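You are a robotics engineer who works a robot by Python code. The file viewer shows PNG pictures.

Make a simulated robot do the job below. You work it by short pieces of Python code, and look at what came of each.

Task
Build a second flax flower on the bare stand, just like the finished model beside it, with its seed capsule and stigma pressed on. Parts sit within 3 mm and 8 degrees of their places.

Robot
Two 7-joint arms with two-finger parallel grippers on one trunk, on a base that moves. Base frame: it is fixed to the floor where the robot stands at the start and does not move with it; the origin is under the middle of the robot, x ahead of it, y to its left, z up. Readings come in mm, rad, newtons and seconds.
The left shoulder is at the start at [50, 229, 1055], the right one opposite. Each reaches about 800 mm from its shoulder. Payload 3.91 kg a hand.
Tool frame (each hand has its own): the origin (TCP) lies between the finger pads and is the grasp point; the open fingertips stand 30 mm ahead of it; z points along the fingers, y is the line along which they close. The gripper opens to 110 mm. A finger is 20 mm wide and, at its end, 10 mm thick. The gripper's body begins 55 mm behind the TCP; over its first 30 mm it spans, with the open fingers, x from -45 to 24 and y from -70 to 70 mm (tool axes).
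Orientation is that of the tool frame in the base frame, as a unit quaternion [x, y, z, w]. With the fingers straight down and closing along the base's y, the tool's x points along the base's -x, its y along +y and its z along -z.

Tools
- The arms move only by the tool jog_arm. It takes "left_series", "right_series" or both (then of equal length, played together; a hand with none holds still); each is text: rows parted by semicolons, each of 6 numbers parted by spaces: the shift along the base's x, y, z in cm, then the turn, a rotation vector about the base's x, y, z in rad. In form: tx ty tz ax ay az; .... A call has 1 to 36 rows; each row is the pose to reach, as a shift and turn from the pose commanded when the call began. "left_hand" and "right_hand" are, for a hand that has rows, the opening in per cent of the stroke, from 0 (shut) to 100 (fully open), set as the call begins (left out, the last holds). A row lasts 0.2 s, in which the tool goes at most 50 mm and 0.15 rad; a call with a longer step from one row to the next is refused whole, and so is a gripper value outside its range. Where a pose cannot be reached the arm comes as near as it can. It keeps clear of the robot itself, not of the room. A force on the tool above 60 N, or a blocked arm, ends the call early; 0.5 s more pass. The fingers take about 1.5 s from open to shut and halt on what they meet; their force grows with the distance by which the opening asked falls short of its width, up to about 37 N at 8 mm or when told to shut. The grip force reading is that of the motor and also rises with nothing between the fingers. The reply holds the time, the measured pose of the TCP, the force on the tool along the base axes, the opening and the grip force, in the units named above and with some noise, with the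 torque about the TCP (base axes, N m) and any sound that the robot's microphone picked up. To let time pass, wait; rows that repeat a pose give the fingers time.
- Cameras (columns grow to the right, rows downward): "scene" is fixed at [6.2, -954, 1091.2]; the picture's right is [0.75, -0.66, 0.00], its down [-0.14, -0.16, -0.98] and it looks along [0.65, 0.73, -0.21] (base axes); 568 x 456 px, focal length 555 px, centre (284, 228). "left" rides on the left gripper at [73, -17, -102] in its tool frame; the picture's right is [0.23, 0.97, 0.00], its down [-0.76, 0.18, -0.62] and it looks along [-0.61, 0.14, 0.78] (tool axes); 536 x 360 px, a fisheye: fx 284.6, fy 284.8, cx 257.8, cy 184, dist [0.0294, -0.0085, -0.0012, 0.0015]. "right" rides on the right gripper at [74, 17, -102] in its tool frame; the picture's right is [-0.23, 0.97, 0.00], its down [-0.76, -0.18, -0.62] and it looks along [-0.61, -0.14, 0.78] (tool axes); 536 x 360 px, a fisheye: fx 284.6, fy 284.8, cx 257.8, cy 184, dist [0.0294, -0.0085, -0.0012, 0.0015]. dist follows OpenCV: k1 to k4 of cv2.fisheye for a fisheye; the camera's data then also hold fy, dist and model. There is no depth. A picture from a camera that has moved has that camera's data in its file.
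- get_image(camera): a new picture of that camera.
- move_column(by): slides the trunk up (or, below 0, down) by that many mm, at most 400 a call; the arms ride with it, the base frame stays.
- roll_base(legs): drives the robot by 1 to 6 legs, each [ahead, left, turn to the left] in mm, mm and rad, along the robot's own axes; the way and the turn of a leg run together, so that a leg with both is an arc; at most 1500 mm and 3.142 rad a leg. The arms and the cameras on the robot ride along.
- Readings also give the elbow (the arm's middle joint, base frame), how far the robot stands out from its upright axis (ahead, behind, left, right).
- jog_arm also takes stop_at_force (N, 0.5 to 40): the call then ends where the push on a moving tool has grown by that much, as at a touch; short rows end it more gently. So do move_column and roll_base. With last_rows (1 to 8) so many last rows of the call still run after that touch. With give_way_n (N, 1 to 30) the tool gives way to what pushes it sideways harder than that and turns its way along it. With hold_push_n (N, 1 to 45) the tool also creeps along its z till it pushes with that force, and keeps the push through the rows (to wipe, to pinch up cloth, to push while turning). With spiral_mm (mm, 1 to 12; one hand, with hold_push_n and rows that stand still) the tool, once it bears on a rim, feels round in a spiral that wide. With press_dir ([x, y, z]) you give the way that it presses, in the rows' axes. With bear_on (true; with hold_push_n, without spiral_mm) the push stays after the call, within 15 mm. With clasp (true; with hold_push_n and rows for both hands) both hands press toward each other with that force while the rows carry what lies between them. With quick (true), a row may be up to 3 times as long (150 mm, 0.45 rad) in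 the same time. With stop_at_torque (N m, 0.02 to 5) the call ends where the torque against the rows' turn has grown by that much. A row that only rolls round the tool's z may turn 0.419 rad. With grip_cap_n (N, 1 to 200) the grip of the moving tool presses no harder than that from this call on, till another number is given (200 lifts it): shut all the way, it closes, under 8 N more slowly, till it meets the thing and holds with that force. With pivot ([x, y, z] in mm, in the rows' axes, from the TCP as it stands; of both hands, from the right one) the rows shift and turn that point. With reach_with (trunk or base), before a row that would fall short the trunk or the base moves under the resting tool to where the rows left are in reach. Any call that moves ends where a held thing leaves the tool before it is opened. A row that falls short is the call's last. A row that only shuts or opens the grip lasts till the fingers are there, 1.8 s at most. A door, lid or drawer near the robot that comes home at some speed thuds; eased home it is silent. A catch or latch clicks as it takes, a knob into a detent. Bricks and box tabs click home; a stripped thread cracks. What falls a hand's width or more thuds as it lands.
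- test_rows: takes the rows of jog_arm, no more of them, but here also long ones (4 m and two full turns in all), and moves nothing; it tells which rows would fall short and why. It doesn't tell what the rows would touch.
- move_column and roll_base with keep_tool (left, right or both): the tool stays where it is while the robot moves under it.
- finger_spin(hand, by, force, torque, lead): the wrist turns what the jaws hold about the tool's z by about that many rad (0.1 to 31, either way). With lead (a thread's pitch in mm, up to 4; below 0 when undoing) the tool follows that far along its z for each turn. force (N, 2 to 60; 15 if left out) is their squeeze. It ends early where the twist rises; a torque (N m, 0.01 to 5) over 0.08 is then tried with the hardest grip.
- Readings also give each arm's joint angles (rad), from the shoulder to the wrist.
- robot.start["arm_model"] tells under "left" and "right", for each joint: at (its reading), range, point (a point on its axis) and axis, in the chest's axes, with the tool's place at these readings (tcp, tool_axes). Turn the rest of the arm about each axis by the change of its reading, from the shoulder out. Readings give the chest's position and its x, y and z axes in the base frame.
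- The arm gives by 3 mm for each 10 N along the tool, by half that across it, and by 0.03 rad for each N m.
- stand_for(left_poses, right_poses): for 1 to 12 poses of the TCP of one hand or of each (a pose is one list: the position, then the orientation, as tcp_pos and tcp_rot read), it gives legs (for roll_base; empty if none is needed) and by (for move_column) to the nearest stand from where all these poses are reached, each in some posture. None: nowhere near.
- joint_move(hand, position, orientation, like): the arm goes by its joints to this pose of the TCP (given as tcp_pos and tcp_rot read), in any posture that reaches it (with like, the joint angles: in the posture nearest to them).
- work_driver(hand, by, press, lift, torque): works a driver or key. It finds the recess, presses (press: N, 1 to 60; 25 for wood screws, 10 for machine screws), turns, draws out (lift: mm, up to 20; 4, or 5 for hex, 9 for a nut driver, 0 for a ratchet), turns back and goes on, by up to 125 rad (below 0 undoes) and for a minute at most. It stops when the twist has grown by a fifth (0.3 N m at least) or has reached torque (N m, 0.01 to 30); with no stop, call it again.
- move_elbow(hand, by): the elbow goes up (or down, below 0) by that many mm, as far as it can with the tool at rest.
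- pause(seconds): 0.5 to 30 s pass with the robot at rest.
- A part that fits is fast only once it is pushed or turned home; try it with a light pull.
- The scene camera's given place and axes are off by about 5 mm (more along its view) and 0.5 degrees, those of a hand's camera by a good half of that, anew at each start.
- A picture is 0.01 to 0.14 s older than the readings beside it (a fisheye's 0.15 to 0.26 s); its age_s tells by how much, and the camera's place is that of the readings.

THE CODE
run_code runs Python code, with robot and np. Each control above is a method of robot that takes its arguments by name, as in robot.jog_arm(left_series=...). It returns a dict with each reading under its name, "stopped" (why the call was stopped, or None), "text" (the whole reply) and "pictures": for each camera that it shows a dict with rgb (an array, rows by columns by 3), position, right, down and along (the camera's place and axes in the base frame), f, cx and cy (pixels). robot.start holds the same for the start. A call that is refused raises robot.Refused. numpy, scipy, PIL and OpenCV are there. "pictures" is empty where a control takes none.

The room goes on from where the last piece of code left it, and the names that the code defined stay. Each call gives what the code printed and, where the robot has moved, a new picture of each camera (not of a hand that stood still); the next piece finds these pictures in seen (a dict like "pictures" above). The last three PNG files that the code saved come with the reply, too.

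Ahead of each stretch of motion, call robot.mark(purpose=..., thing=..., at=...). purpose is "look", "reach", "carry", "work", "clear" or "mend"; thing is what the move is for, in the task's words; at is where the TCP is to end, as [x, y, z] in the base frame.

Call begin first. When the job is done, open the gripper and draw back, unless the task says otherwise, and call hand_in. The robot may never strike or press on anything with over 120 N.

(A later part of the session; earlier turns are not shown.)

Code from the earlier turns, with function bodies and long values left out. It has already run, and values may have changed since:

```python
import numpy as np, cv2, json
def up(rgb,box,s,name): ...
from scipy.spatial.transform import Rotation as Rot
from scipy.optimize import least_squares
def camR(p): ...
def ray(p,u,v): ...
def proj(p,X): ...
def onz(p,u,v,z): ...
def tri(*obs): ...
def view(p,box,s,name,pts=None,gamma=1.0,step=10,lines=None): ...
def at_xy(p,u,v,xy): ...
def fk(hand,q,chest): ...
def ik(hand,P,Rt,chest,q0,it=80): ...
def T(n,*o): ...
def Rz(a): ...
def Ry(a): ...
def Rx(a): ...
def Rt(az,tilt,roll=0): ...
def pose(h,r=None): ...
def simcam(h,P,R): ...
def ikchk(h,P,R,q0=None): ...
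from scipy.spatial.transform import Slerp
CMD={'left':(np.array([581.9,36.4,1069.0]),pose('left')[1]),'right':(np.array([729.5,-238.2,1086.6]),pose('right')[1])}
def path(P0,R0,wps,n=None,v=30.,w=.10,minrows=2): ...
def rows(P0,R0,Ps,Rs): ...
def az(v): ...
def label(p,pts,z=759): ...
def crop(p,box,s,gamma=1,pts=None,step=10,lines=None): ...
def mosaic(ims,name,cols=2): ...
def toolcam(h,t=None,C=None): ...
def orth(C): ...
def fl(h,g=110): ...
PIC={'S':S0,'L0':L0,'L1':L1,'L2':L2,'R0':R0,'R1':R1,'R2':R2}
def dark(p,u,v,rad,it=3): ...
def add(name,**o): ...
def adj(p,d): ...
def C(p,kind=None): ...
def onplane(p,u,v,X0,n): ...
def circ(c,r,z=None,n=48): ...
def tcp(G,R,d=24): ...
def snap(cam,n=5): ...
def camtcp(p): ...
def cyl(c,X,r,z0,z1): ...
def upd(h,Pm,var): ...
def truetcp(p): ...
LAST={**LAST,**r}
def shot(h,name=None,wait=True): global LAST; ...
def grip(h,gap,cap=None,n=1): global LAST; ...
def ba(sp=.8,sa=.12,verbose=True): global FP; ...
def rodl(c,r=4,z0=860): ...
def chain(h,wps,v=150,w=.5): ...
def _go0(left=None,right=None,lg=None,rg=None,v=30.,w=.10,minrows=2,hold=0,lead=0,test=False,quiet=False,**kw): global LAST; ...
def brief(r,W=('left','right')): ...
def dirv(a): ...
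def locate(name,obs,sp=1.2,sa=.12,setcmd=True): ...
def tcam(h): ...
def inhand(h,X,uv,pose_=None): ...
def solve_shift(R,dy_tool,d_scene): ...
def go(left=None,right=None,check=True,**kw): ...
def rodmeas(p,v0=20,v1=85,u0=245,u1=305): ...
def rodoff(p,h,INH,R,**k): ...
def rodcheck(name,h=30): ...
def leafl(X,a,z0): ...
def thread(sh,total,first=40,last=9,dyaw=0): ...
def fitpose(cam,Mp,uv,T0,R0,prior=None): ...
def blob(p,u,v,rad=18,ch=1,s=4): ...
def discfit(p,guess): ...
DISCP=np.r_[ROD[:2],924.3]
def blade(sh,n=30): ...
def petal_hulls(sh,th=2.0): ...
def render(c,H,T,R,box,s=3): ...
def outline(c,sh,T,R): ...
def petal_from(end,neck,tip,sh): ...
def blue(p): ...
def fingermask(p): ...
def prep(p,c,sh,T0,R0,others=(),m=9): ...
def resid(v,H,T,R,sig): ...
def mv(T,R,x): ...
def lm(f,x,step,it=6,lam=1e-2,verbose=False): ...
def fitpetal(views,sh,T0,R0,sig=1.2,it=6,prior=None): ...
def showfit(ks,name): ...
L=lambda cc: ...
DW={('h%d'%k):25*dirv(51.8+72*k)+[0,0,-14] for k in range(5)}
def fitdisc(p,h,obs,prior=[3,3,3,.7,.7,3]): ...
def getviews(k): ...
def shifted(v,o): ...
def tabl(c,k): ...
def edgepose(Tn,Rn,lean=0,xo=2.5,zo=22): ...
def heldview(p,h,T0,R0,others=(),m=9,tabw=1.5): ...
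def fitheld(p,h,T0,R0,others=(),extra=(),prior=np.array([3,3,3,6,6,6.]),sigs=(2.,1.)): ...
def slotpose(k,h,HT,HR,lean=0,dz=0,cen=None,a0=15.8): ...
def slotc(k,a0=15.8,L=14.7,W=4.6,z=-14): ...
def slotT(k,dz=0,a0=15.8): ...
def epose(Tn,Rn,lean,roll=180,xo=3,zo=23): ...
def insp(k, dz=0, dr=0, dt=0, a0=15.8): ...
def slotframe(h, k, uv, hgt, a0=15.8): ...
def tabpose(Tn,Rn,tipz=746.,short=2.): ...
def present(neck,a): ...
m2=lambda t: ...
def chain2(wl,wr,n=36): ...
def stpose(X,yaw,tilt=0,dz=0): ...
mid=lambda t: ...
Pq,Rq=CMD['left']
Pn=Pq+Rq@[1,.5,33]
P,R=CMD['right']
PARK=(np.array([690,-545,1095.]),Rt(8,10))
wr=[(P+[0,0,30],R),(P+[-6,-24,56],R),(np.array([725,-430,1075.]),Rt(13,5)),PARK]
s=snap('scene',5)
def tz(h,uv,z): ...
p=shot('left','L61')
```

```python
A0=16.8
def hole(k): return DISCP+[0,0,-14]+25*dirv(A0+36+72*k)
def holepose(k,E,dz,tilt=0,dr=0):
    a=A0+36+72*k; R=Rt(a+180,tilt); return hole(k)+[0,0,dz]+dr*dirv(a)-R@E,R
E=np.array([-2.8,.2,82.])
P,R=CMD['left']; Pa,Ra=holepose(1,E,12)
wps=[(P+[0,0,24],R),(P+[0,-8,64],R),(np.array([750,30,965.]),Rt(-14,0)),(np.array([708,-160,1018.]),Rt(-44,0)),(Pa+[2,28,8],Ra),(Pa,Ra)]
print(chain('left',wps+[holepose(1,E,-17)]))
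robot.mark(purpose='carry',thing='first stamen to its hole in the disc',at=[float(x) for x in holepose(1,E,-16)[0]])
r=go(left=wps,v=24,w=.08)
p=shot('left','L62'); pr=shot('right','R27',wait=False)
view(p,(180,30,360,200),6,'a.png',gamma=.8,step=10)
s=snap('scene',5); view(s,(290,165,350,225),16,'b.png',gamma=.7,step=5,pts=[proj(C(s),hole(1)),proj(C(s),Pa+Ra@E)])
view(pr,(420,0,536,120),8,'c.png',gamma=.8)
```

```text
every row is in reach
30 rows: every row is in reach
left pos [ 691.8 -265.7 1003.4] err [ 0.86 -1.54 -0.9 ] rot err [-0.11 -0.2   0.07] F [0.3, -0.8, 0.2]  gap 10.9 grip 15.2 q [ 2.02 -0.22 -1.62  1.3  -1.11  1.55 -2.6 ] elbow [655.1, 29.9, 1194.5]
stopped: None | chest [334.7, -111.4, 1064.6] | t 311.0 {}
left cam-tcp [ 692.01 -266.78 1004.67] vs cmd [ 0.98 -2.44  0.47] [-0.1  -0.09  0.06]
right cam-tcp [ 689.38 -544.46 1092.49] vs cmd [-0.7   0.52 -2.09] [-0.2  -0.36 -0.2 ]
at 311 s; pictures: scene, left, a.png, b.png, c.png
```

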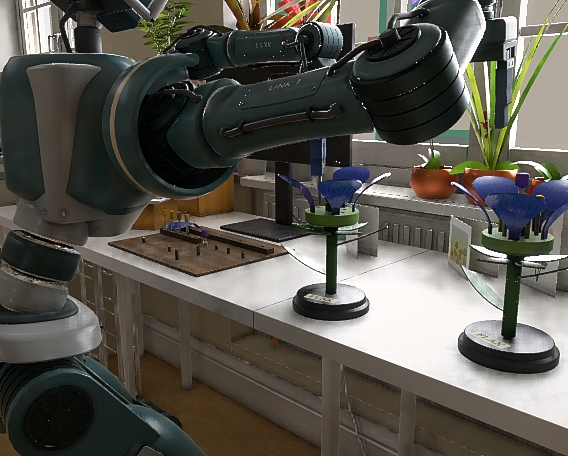

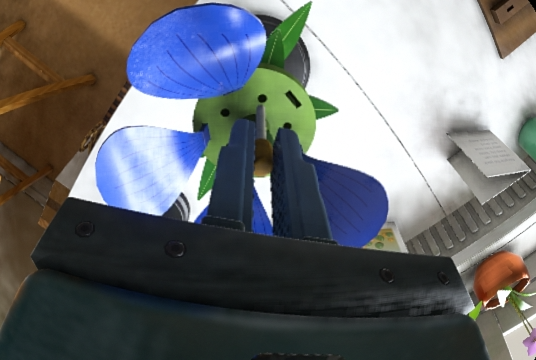

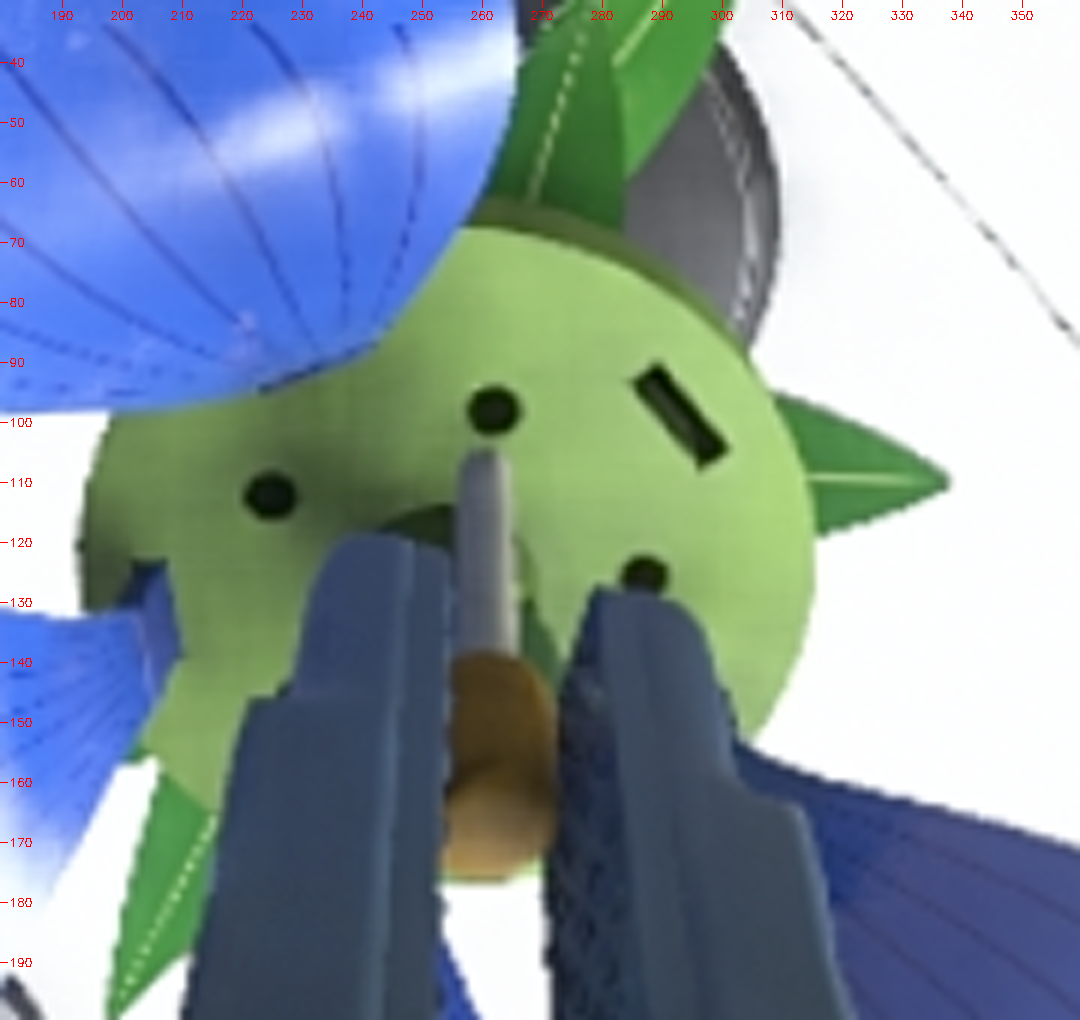

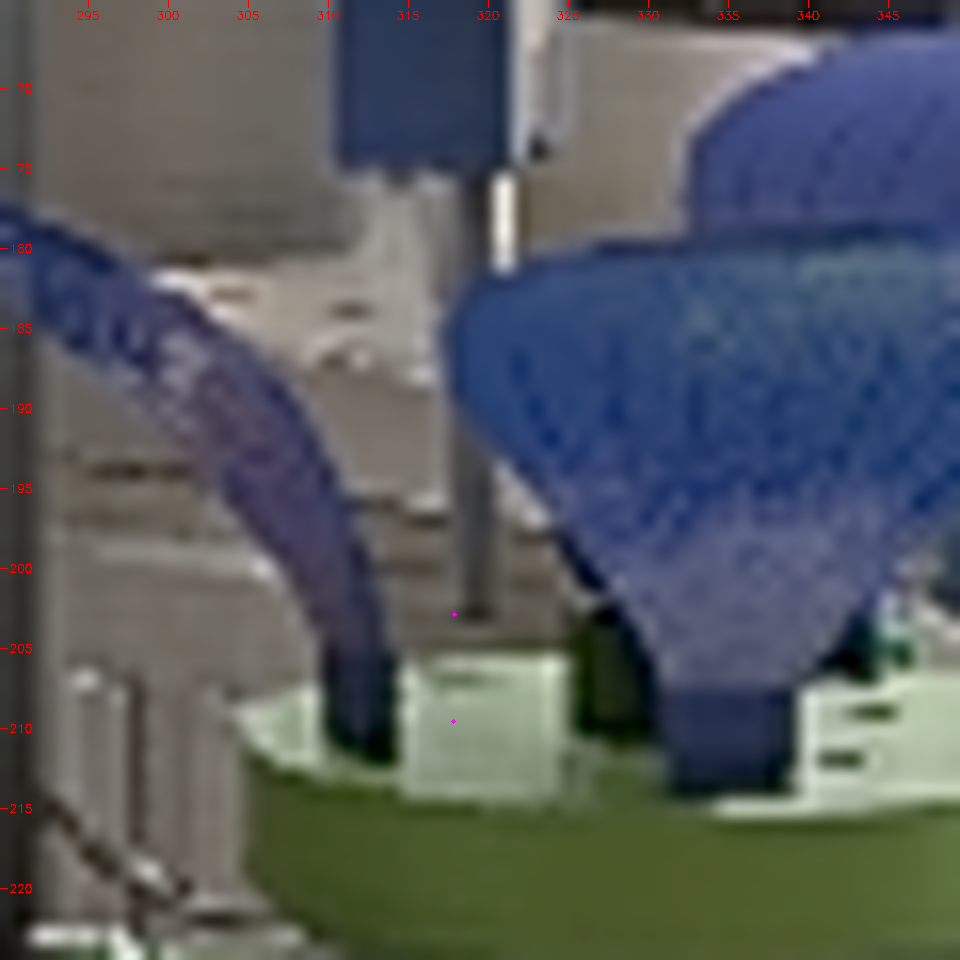

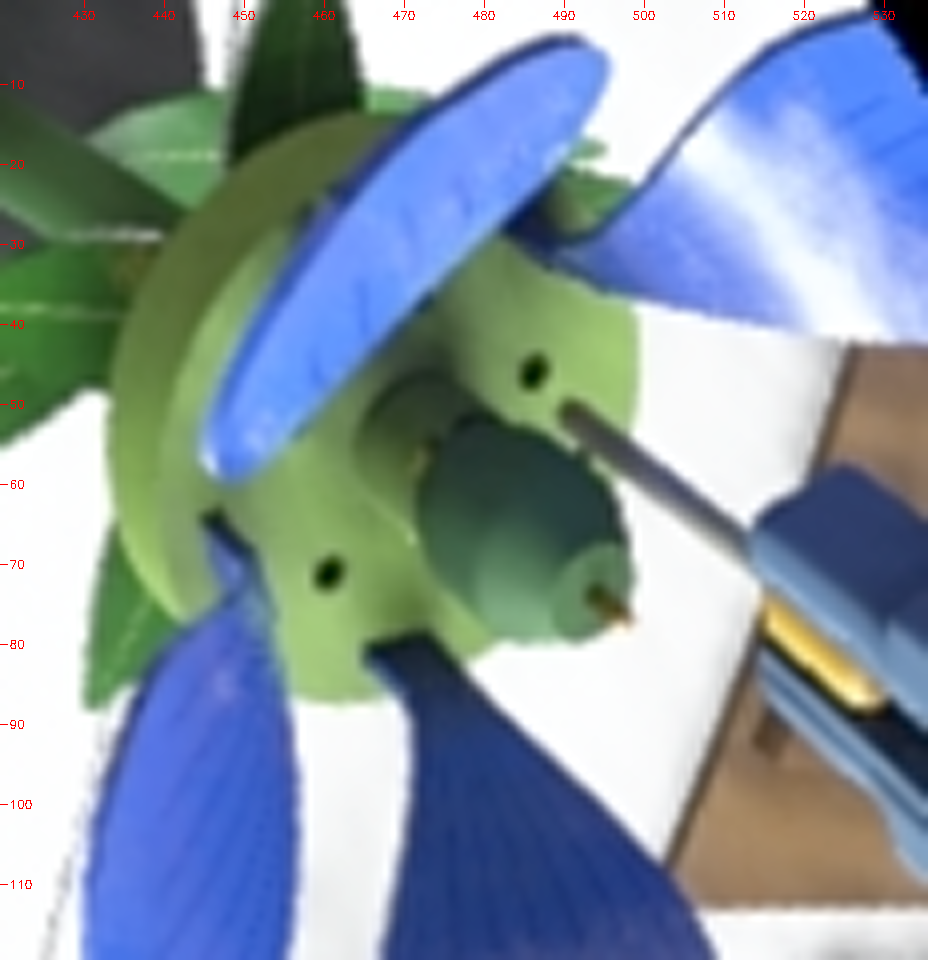

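```python
def offset(X,obs):
    # obs: (cam, hole uv or None, end uv, weight)
    def f(d):
        out=[]
        for c,h,e,w in obs:
            h0=proj(c,X); h=h0 if h is None else np.array(h)
            out+=list(((proj(c,X+d)-h0)-(np.array(e)-h))*w)
        return out
    s_=least_squares(f,np.zeros(3)); print('offset',s_.x.round(2),'res',np.round(s_.fun,2)); return s_.x
pp=snap('left',5); prr=snap('right',5)
view(pp,(248,88,276,118),30,'a.png',gamma=.7,step=2); view(prr,(478,38,502,62),36,'b.png',gamma=.7,step=2)
hL=blob(pp,262,98.2,9); hR=blob(prr,486.2,45.9,5); print(hL,hR)
d=offset(hole(1),[(C(p),hL,(260.4,107.6),1),(C(pr),hR,(491,50.8),1)])
d=offset(hole(1),[(C(p),hL,(260.4,107.6),1),(C(pr),hR,(491,50.8),1),(C(s),proj(C(s),hole(1))+[-.3,0],(319.2,203.1),.7)])
obs={'h1':hL,'h2':blob(pp,224.8,112.3,9),'h0':(287.3,125.8),'s10':(296.4,108),'s11':(284.6,93.3),'s12':(289.6,89.9),'s13':(301.2,104.3)}
Td,Rd,R_=fitdisc(p,'left',obs); Hh=Td+Rd@DW['h1']; print('hole in tool',Hh,'end in tool',Hh+R_.T@d)
```

```text
(np.float64(261.67), np.float64(98.22)) (np.float64(486.13), np.float64(45.96))
offset [ 0.81 -2.13 12.5 ] res [-0.07 -0.1  -0.05  0.21]
offset [ 0.89 -2.18 12.31] res [-0.05 -0.08 -0.19  0.19 -0.24 -0.18]
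fit [-1.39  0.13 -0.35 -0.02  0.06 -0.51] res [ 0.5 -0.2 -0.   0.1 -0.4  0.1  0.1 -0.  -0.3  0.1 -0.2 -0.2  0.3  0.1]
disc in world (by readings) [ 707.87 -287.94  924.66] rot [0.06 0.02 0.51]
hole in tool [-1.2   1.13 93.99] end in tool [-3.53  0.62 81.69]
at 311 s; pictures: a.png, b.png
```

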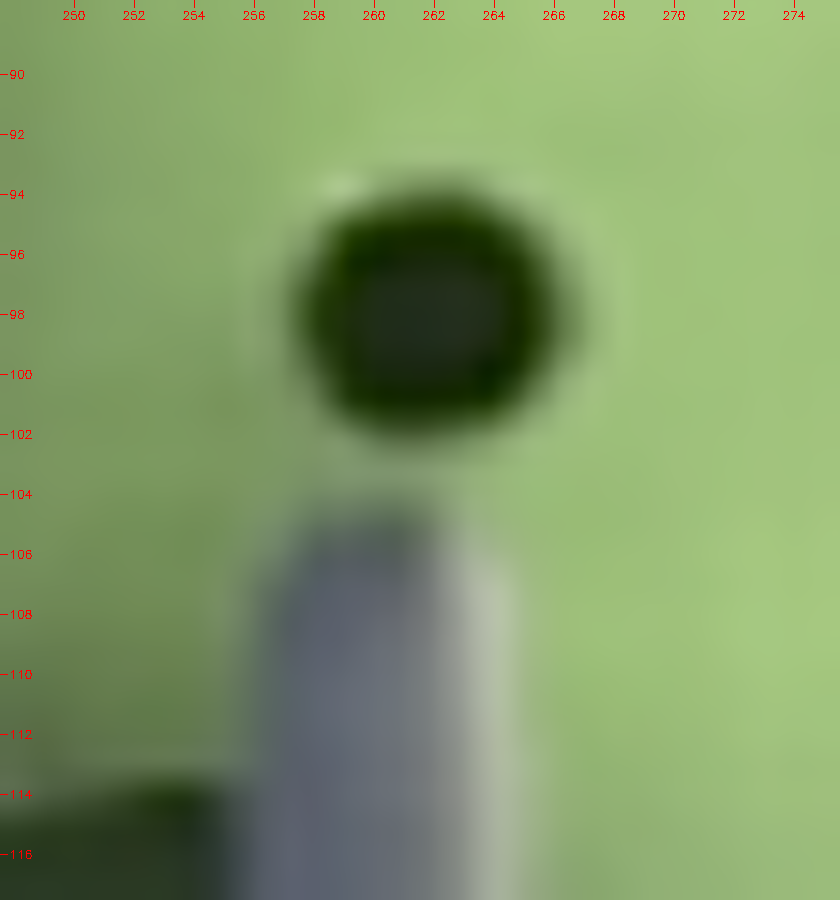

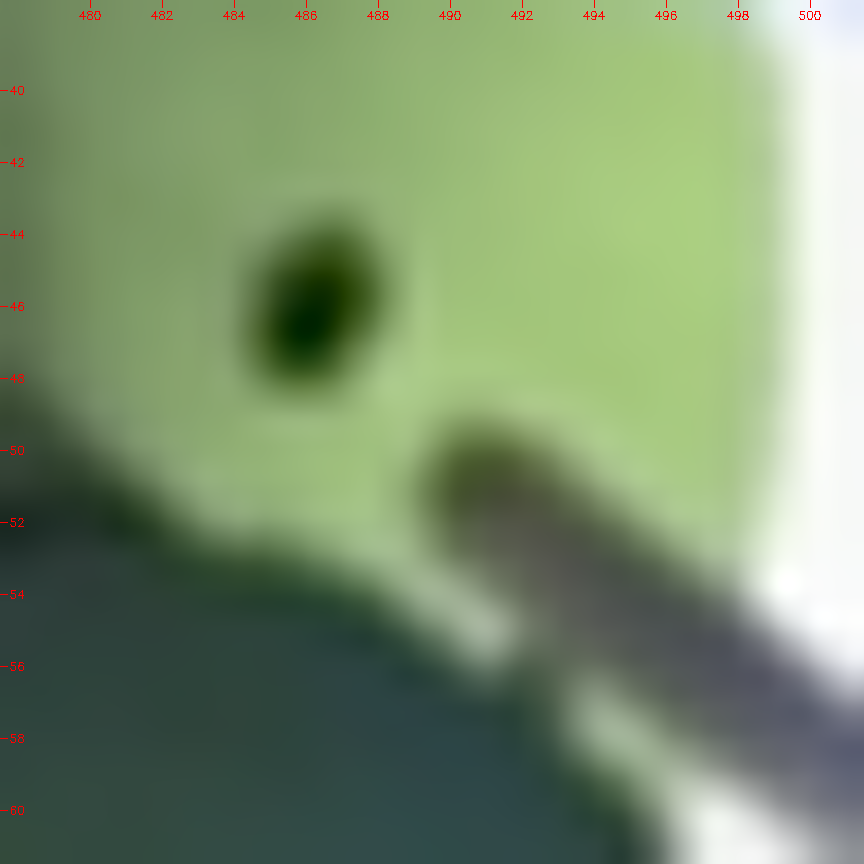

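```python
P,R=CMD['left']; Pn=P+[-.87,2.15,-9.8]
r=go(left=[(P+[-.87,2.15,-5],R),(Pn,R)],v=3)
p=shot('left','L63'); pp=snap('left',5); prr=snap('right',5)
view(pp,(248,92,276,122),30,'a.png',gamma=.7,step=2); view(prr,(478,38,502,62),36,'b.png',gamma=.7,step=2)
obs={'h2':blob(pp,222.5,120,9)}; print(obs)
view(pp,(200,80,320,150),8,'c.png',gamma=.7,step=5)
```

```text
5 rows: every row is in reach
left pos [ 689.7 -263.   994.6] err [-0.47 -0.82  0.2 ] rot err [-0.11 -0.2   0.07] F [0.0, 1.0, 0.0]  gap 10.9 grip 14.7 q [ 2.   -0.2  -1.63  1.34 -1.13  1.52 -2.58] elbow [658.4, 37.1, 1188.1]
stopped: None | chest [334.7, -111.3, 1064.6] | t 312.7 {}
left cam-tcp [ 690.05 -262.59  994.65] vs cmd [-0.06 -0.32  0.23] [-0.08 -0.09  0.11]
{'h2': (np.float64(221.44), np.float64(122.71))}
at 313 s; pictures: scene, left, a.png, b.png, c.png
```

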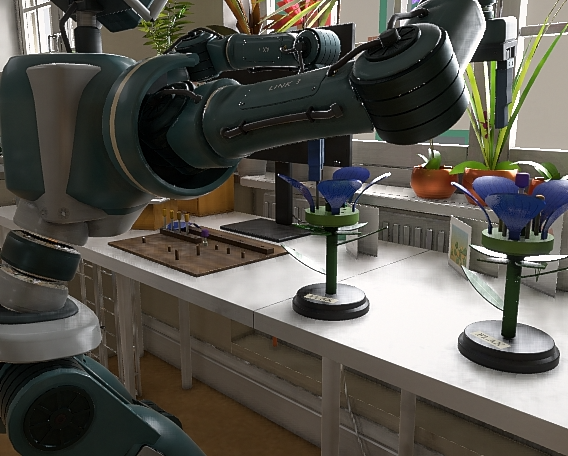

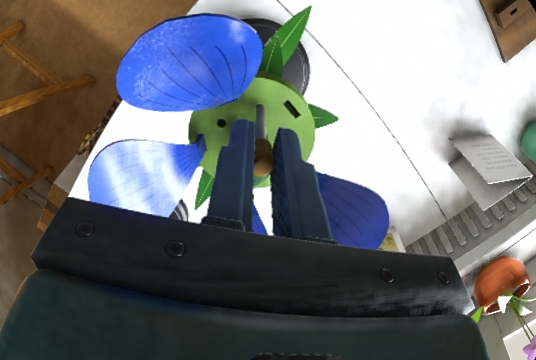

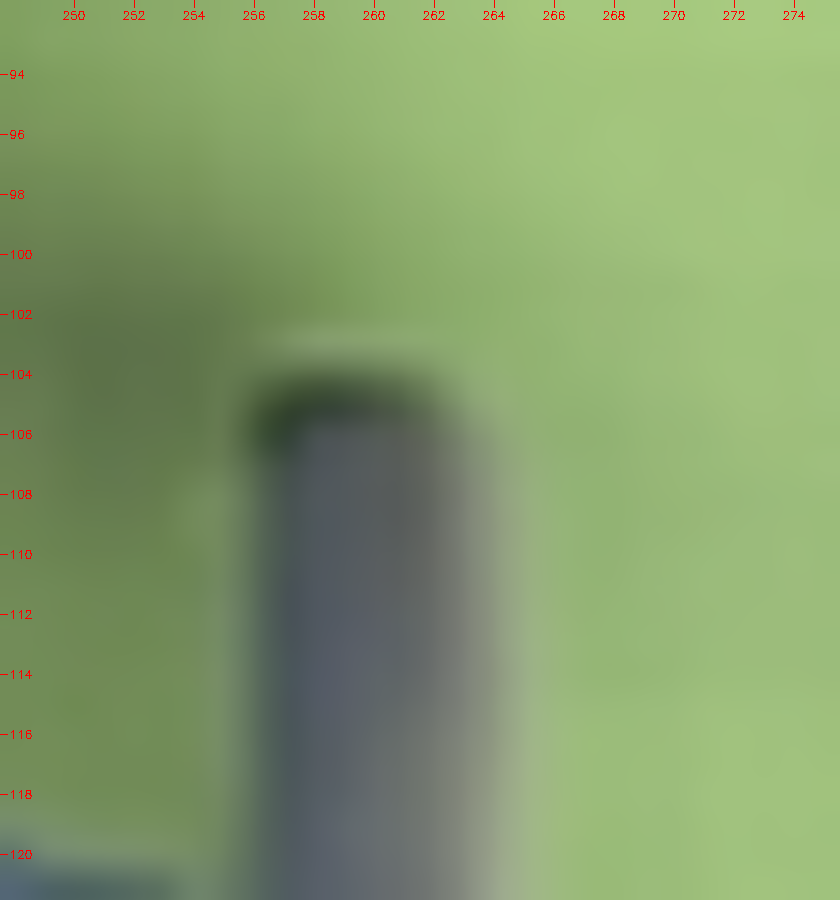

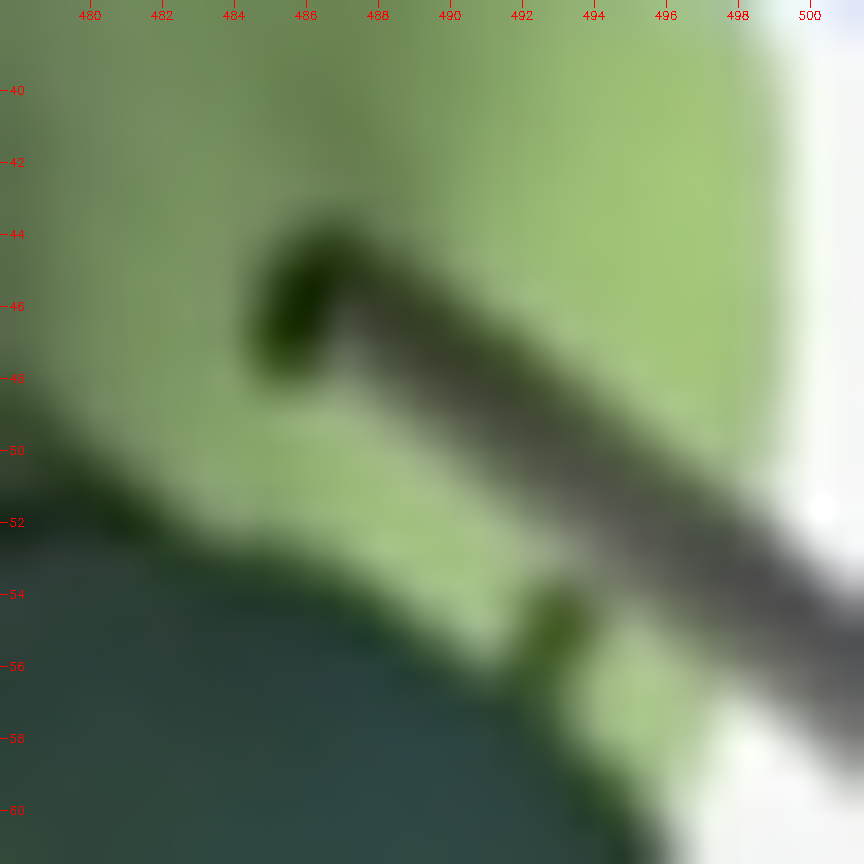

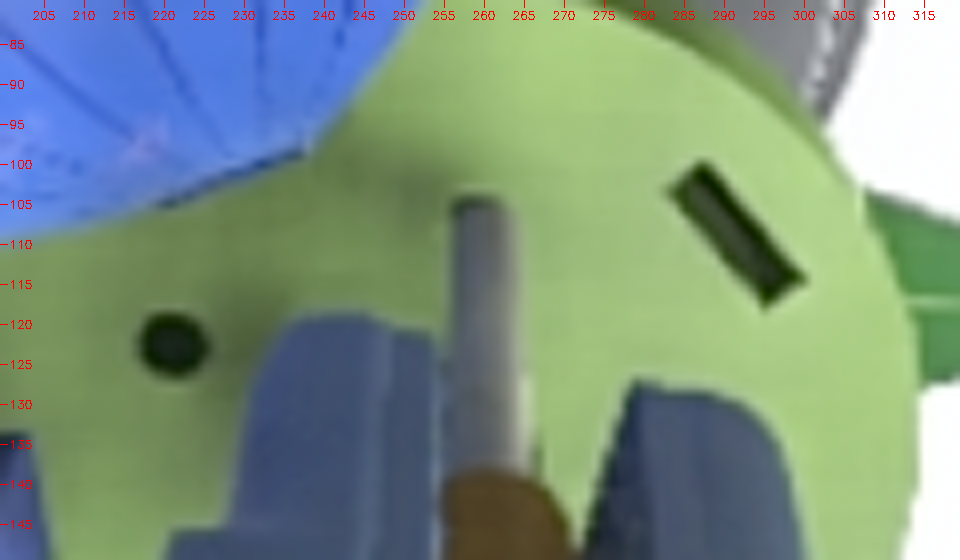

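```python
obs={'h2':(221.3,122.7),'s10':(295.2,118.3),'s11':(282.7,103.2),'s12':(287.7,99.3),'s13':(300.3,114.6)}
Td2,Rd2=fitpose(tcam('left'),[DW[n] for n in obs],list(obs.values()),Td+R_.T@np.array([.87,-2.15,9.8]),Rd,prior=[2,2,1,.1,.1,.1])
H2=Td2+Rd2@DW['h1']; hL=proj(tcam('left'),H2); print('hole in tool',H2,hL)
d=offset(hole(1),[(C(p),hL,(260.3,107.7),1),(C(pr),hR,(487.9,46.6),1)])
s=snap('scene',5); view(s,(305,190,335,220),30,'b.png',gamma=.7,step=2,pts=[proj(C(s),hole(1)),proj(C(s),hole(1)+d)])
```

```text
fit [-1.62 -0.53 -0.35 -0.   -0.    0.  ] res [ 0.1 -0.1 -0.  -0.1 -0.2  0.1  0.1  0.1  0.1 -0.1]
hole in tool [-5.11  0.1  83.85] [259.51 108.08]
offset [-0.47  1.17  2.09] res [ 0.04  0.05  0.03 -0.12]
at 313 s; pictures: b.png
```

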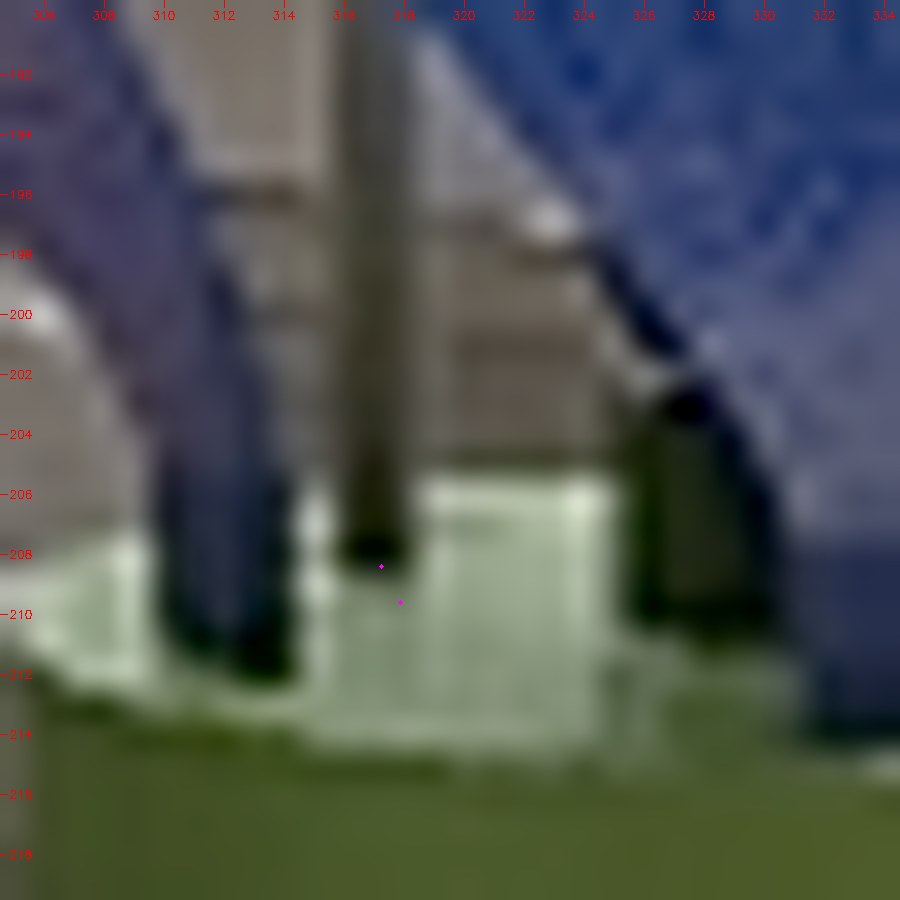

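```python
P,R=CMD['left']; Pn=P+[.45,-1.1,-.7]
r=go(left=[(Pn,R)],v=3)
p=shot('left','L64'); pp=snap('left',5); prr=snap('right',5)
view(pp,(248,92,276,122),30,'a.png',gamma=.7,step=2); view(prr,(478,38,502,62),36,'b.png',gamma=.7,step=2)
print(blob(pp,221.5,121,9),blob(pp,291.5,108,16))
print('before',blob(PIC['L63'],221.5,122,9),blob(PIC['L63'],291.5,109,16))
```

```text
2 rows: every row is in reach
left pos [ 689.6 -263.4  995. ] err [-0.96 -0.03  1.28] rot err [-0.11 -0.2   0.07] F [-0.5, -0.4, -0.6]  gap 10.9 grip 15.2 q [ 2.   -0.21 -1.63  1.34 -1.13  1.52 -2.58] elbow [656.5, 33.9, 1187.5]
stopped: None | chest [334.6, -111.3, 1064.6] | t 314.0 {}
left cam-tcp [ 691.52 -263.77  993.73] vs cmd [ 1.06 -0.39 -0.13] [-0.07 -0.17  0.12]
(np.float64(222.47), np.float64(121.62)) (np.float64(292.82), np.float64(107.61))
before (np.float64(221.45), np.float64(122.71)) (np.float64(291.36), np.float64(108.73))
at 315 s; pictures: scene, a.png, b.png
```

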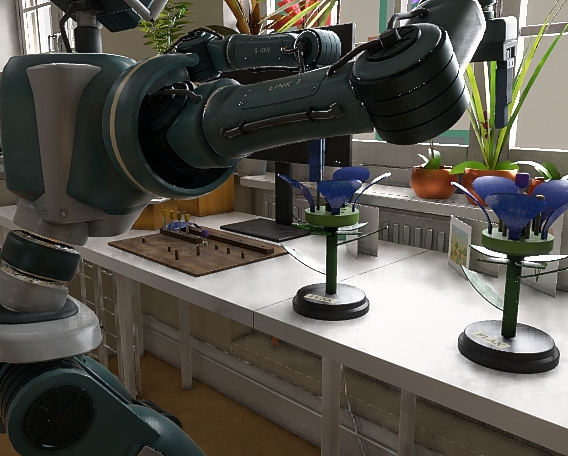

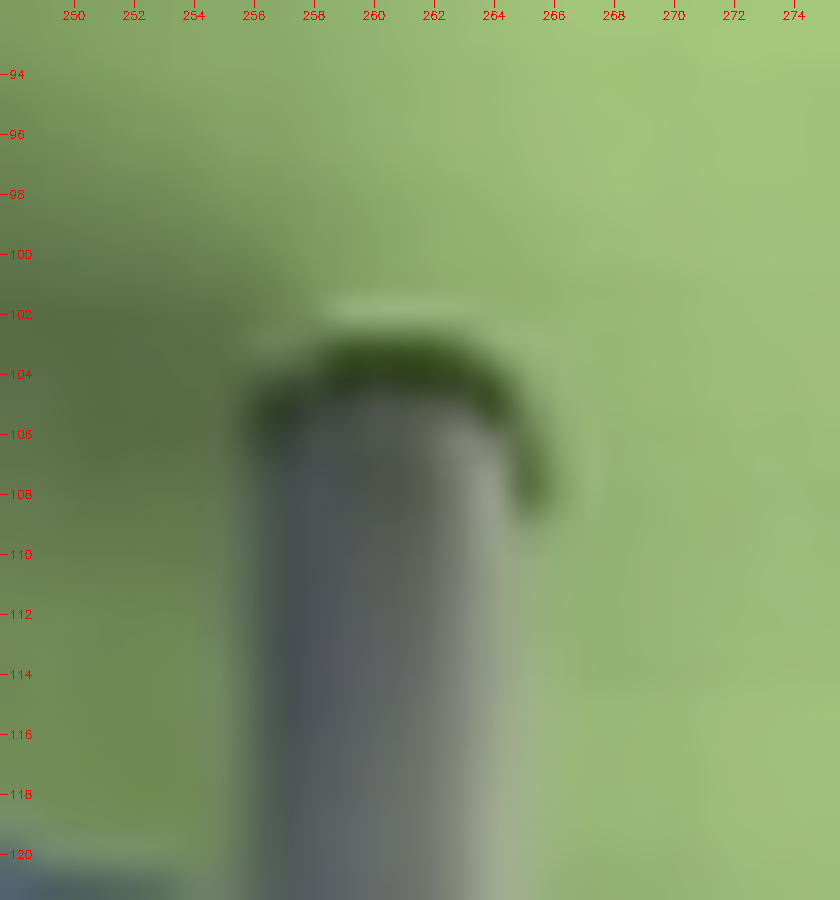

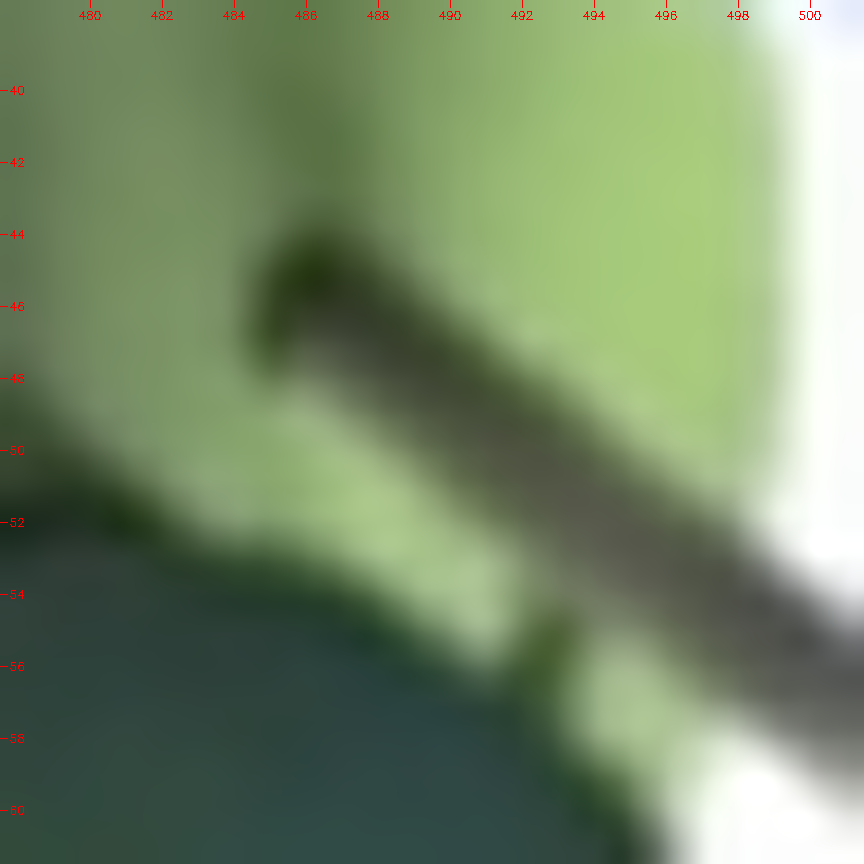

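```python
P,R=CMD['left']; z0=P[2]; Pn=P+R@[0,.15,0]
r=go(left=[(Pn+[0,0,-20],R)],v=1.4,stop_at_force=2.0)
print(z0-CMD['left'][0][2])
p=shot('left','L65'); print(LAST['left_mean force']); prr=snap('right',5)
view(p,(200,70,330,200),8,'a.png',gamma=.7,step=10); view(prr,(420,0,536,120),8,'c.png',gamma=.8)
```

```text
17 rows: every row is in reach
left pos [ 690.5 -264.1  976.8] err [0. 0. 0.] rot err [0. 0. 0.] F [-0.3, 0.5, 0.8]  gap 10.9 grip 14.6 q [ 1.98 -0.21 -1.66  1.35 -1.15  1.5  -2.57] elbow [657.1, 32.8, 1181.4]
stopped: stopped in row 16 (left hand): the force on the tool changed by as much as was asked; the commanded pose now lies on the row's line, as far along as the tool got | chest [334.6, -111.3, 1064.5] | t 318.2 {}
cmd now [ 690.56 -263.3   976.8 ]
17.058762
left cam-tcp [ 691.7  -264.51  977.89] vs cmd [ 1.14 -1.2   1.08] [-0.08 -0.11  0.11]
[-0.22, 0.42, 0.19]
at 319 s; pictures: scene, left, a.png, c.png
```

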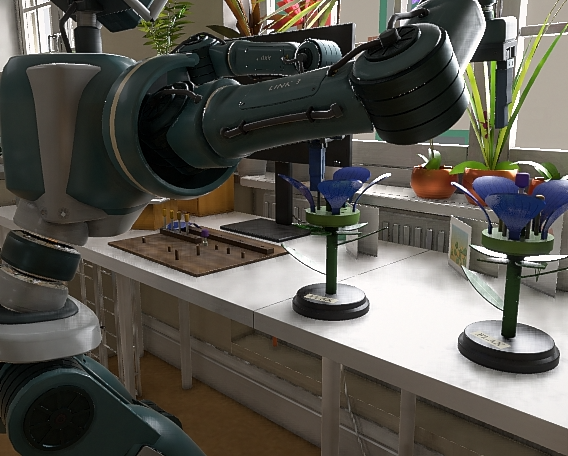

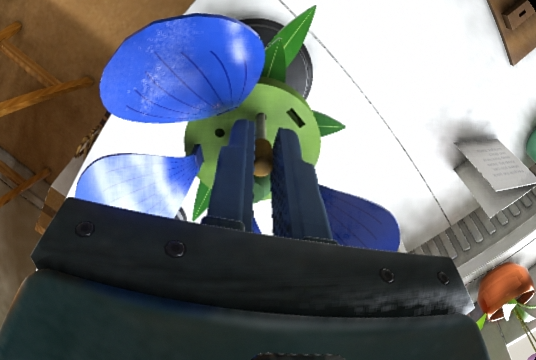

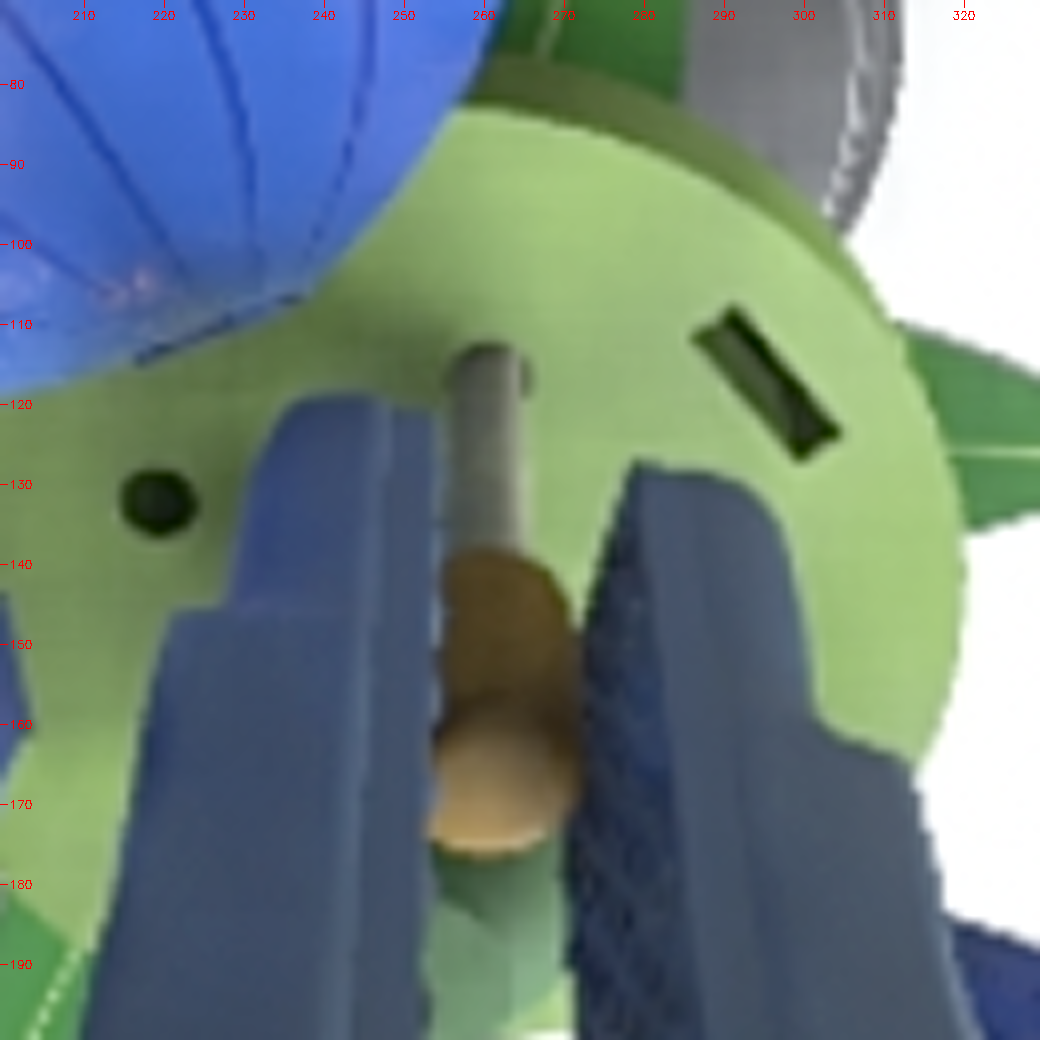

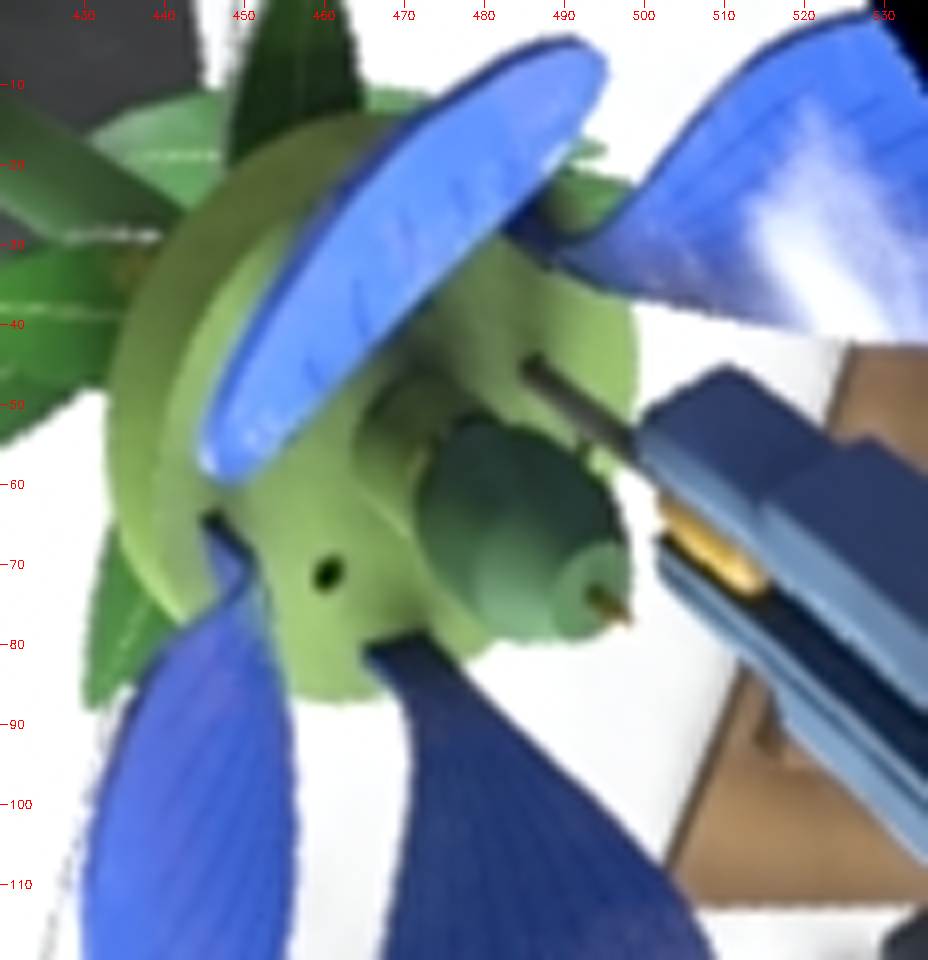

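```python
ST=[None,np.array([771.0,304.2,813.]),np.array([768.8,339.0,813.]),np.array([764.3,369.7,812.5]),np.array([764.9,410.5,813.])]
def stpose(X,yaw,tilt=0,dz=0):
    R=Rt(yaw,tilt); return np.array(X)+[0,0,dz-11]-R@[-3.5,0,22],R
def tostamen(i,yaw,tilt=0,gap=21,exitw=None,name=''):
    P,R=CMD['left']; Sa,SR=stpose(ST[i],yaw,tilt,32)
    y0=az(-R[:,0]); y0=(y0+70)%360-70
    sl=Slerp([0,1],Rot.from_matrix([R,SR])); mid=lambda t:sl(t).as_matrix()
    wps=[(P+[0,0,28],R)]+(exitw or [(P+[4,36,46],R)])+[(np.array([722,-130,1015.]),mid(.15)),(np.array([755,110,945.]),mid(.7)),(Sa+[-3,-30,22],SR),(Sa,SR)]
    t=chain('left',wps+[stpose(ST[i],yaw,tilt,0)]); print(t); assert 'every row' in t
    robot.mark(purpose='clear',thing='stamen, seated in its hole',at=[float(x) for x in P+[0,0,40]])
    grip('left',gap)
    robot.mark(purpose='reach',thing=name+' stamen in the rack',at=[float(x) for x in stpose(ST[i],yaw,tilt,0)[0]])
    return go(left=wps,v=28,w=.09)
r=tostamen(1,50,name='second')
p=shot('left','L66'); prr=snap('right',5)
view(p,(225,75,305,160),11,'a.png',gamma=.8,step=5); view(prr,(420,0,536,120),8,'c.png',gamma=.8)
```

```text
every row is in reach
left pos [ 690.1 -264.8  976.1] err [-0.46 -1.5  -0.7 ] rot err [-0.11 -0.2   0.07] F [0.2, 0.1, 0.1] [0.01, 0.26, 0.07] gap 20.7 grip 0.0 q [ 1.98 -0.21 -1.66  1.35 -1.15  1.5  -2.58] elbow [657.1, 32.8, 1181.4]
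right pos [ 690.4 -544.8 1093.4] err [ 0.32  0.17 -1.18] rot err [-0.09 -0.24 -0.18] F [-0.3, -0.2, -0.8] [-0.09, 0.17, -0.33] gap 80.1 grip 0.1 q [ 2.45  1.43 -1.8   1.82 -1.33  1.99 -2.84] elbow [427.1, -643.8, 1110.3]
stopped: None | chest [334.7, -111.3, 1064.6] | t 319.3 {}
29 rows: every row is in reach
left pos [768.7 301.2 855.2] err [-0.05 -0.32 -0.8 ] rot err [0.11 0.3  0.05] F [-0.4, -0.3, -0.5]  gap 20.7 grip 0.0 q [ 1.97  1.24 -2.13  1.72 -1.47  1.39 -1.84] elbow [494.6, 403.9, 1100.6]
stopped: None | chest [334.6, -109.9, 1064.1] | t 325.5 {}
left cam-tcp [769.45 299.76 855.96] vs cmd [ 0.71 -1.68  0.15] [ 0.08  0.23 -0.02]
at 326 s; pictures: scene, left, a.png, c.png
```

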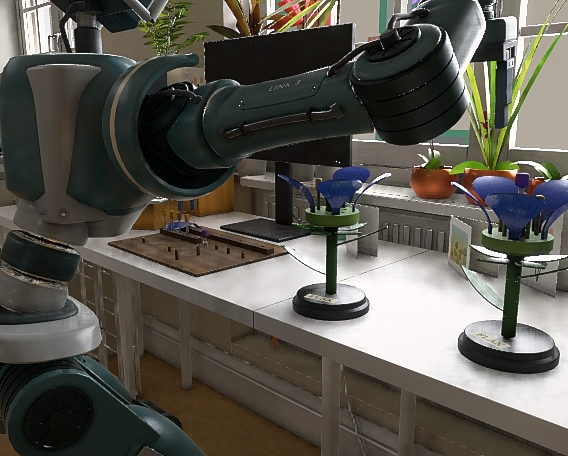

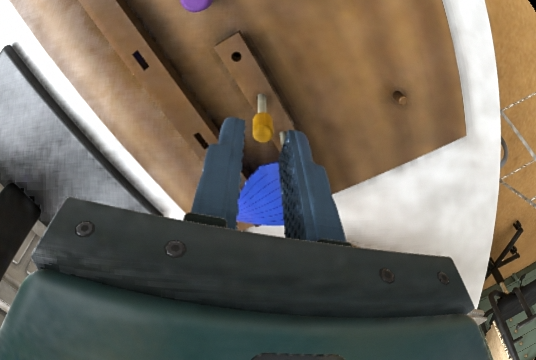

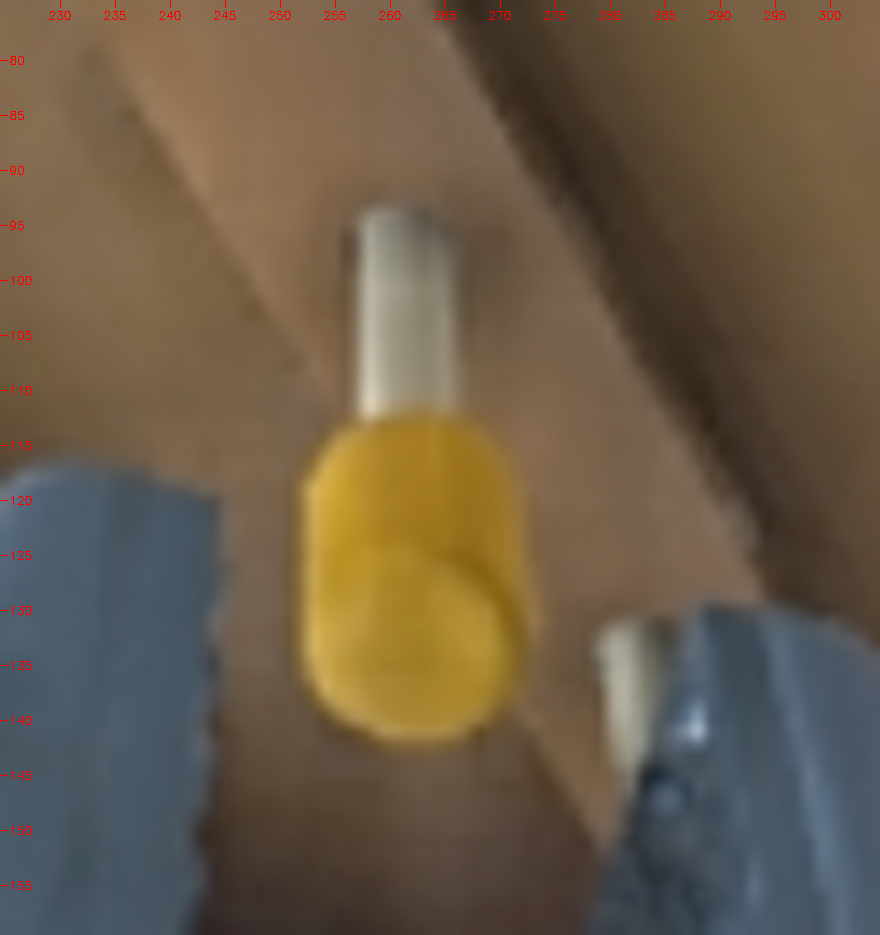

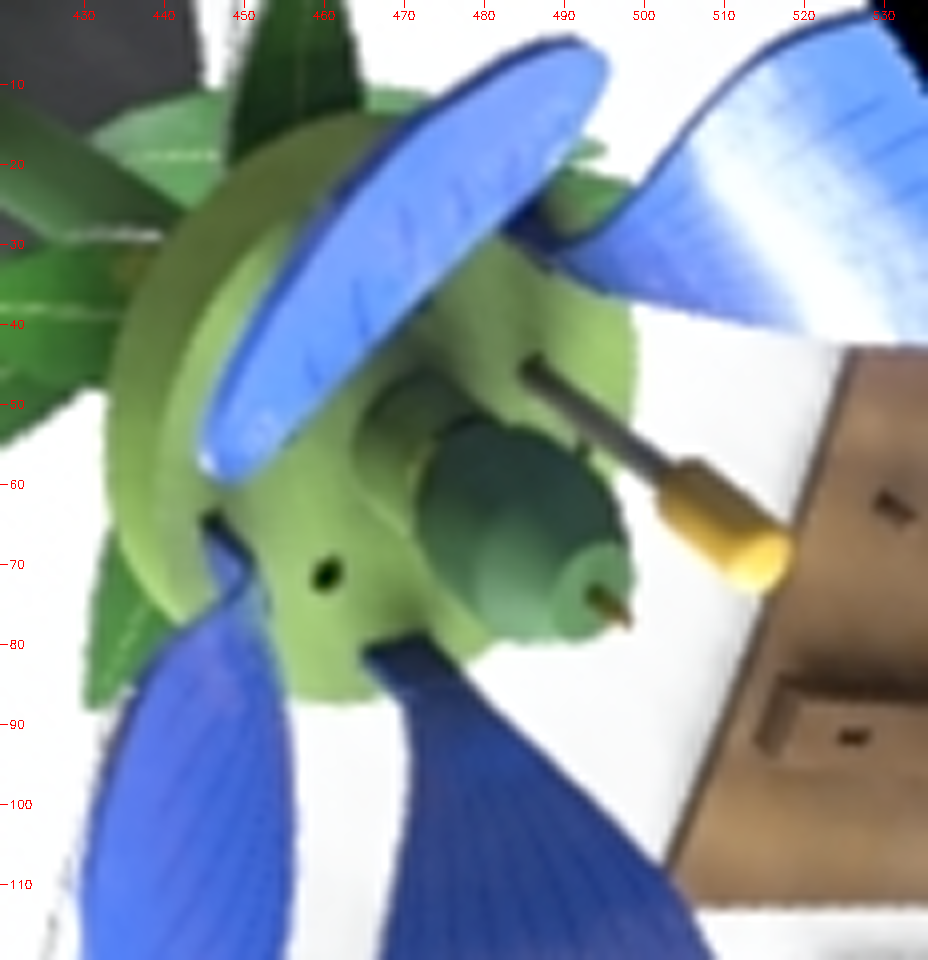

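```python
top=tz('left',(262.3,134),42.5); base=tz('left',(261.3,97),99); print(top,base)
P,R=CMD['left']; an=top+(base-top)*10/56.5; d=np.array([an[0]+3.5,an[1]-.3,32.]); print(d)
r=go(left=[(P+R@[d[0],d[1],8],R),(P+R@d,R)],v=9)
r=grip('left',0,cap=15); assert 9.5<r['left_finger_gap']<12.5
p=shot('left','L67')
view(p,(230,95,300,190),11,'a.png',gamma=.8,step=5)
```

```text
[-2.99  1.05 42.5 ] [-2.42  0.87 99.  ]
[ 0.61  0.72 32.  ]
5 rows: every row is in reach
left pos [769.2 300.4 824.4] err [ 1.4  -1.04  0.59] rot err [0.11 0.3  0.05] F [0.2, 0.7, -0.4]  gap 20.7 grip 0.1 q [ 1.9   1.23 -2.14  1.72 -1.5   1.31 -1.83] elbow [499.6, 405.4, 1090.6]
stopped: None | chest [334.6, -109.9, 1064.1] | t 327.4 {}
left pos [768.4 300.9 824.5] err [ 0.32 -0.33  0.57] rot err [0.11 0.3  0.05] F [0.4, -0.4, -0.5] [-0.16, -0.01, -0.07] gap 10.9 grip 13.9 q [ 1.9   1.23 -2.14  1.72 -1.5   1.31 -1.83] elbow [499.8, 405.4, 1090.0]
right pos [ 690.4 -544.8 1093.3] err [ 0.32  0.17 -1.28] rot err [-0.09 -0.24 -0.18] F [-0.1, 0.1, -0.7] [-0.05, 0.04, 0.1] gap 80.1 grip 0.0 q [ 2.45  1.43 -1.8   1.82 -1.33  1.99 -2.84] elbow [427.1, -643.8, 1110.3]
stopped: None | chest [334.6, -109.9, 1064.1] | t 328.6 {}
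left cam-tcp [766.81 299.66 823.98] vs cmd [-1.27 -1.57  0.05] [ 0.08  0.2  -0.03]
at 329 s; pictures: scene, left, a.png
```

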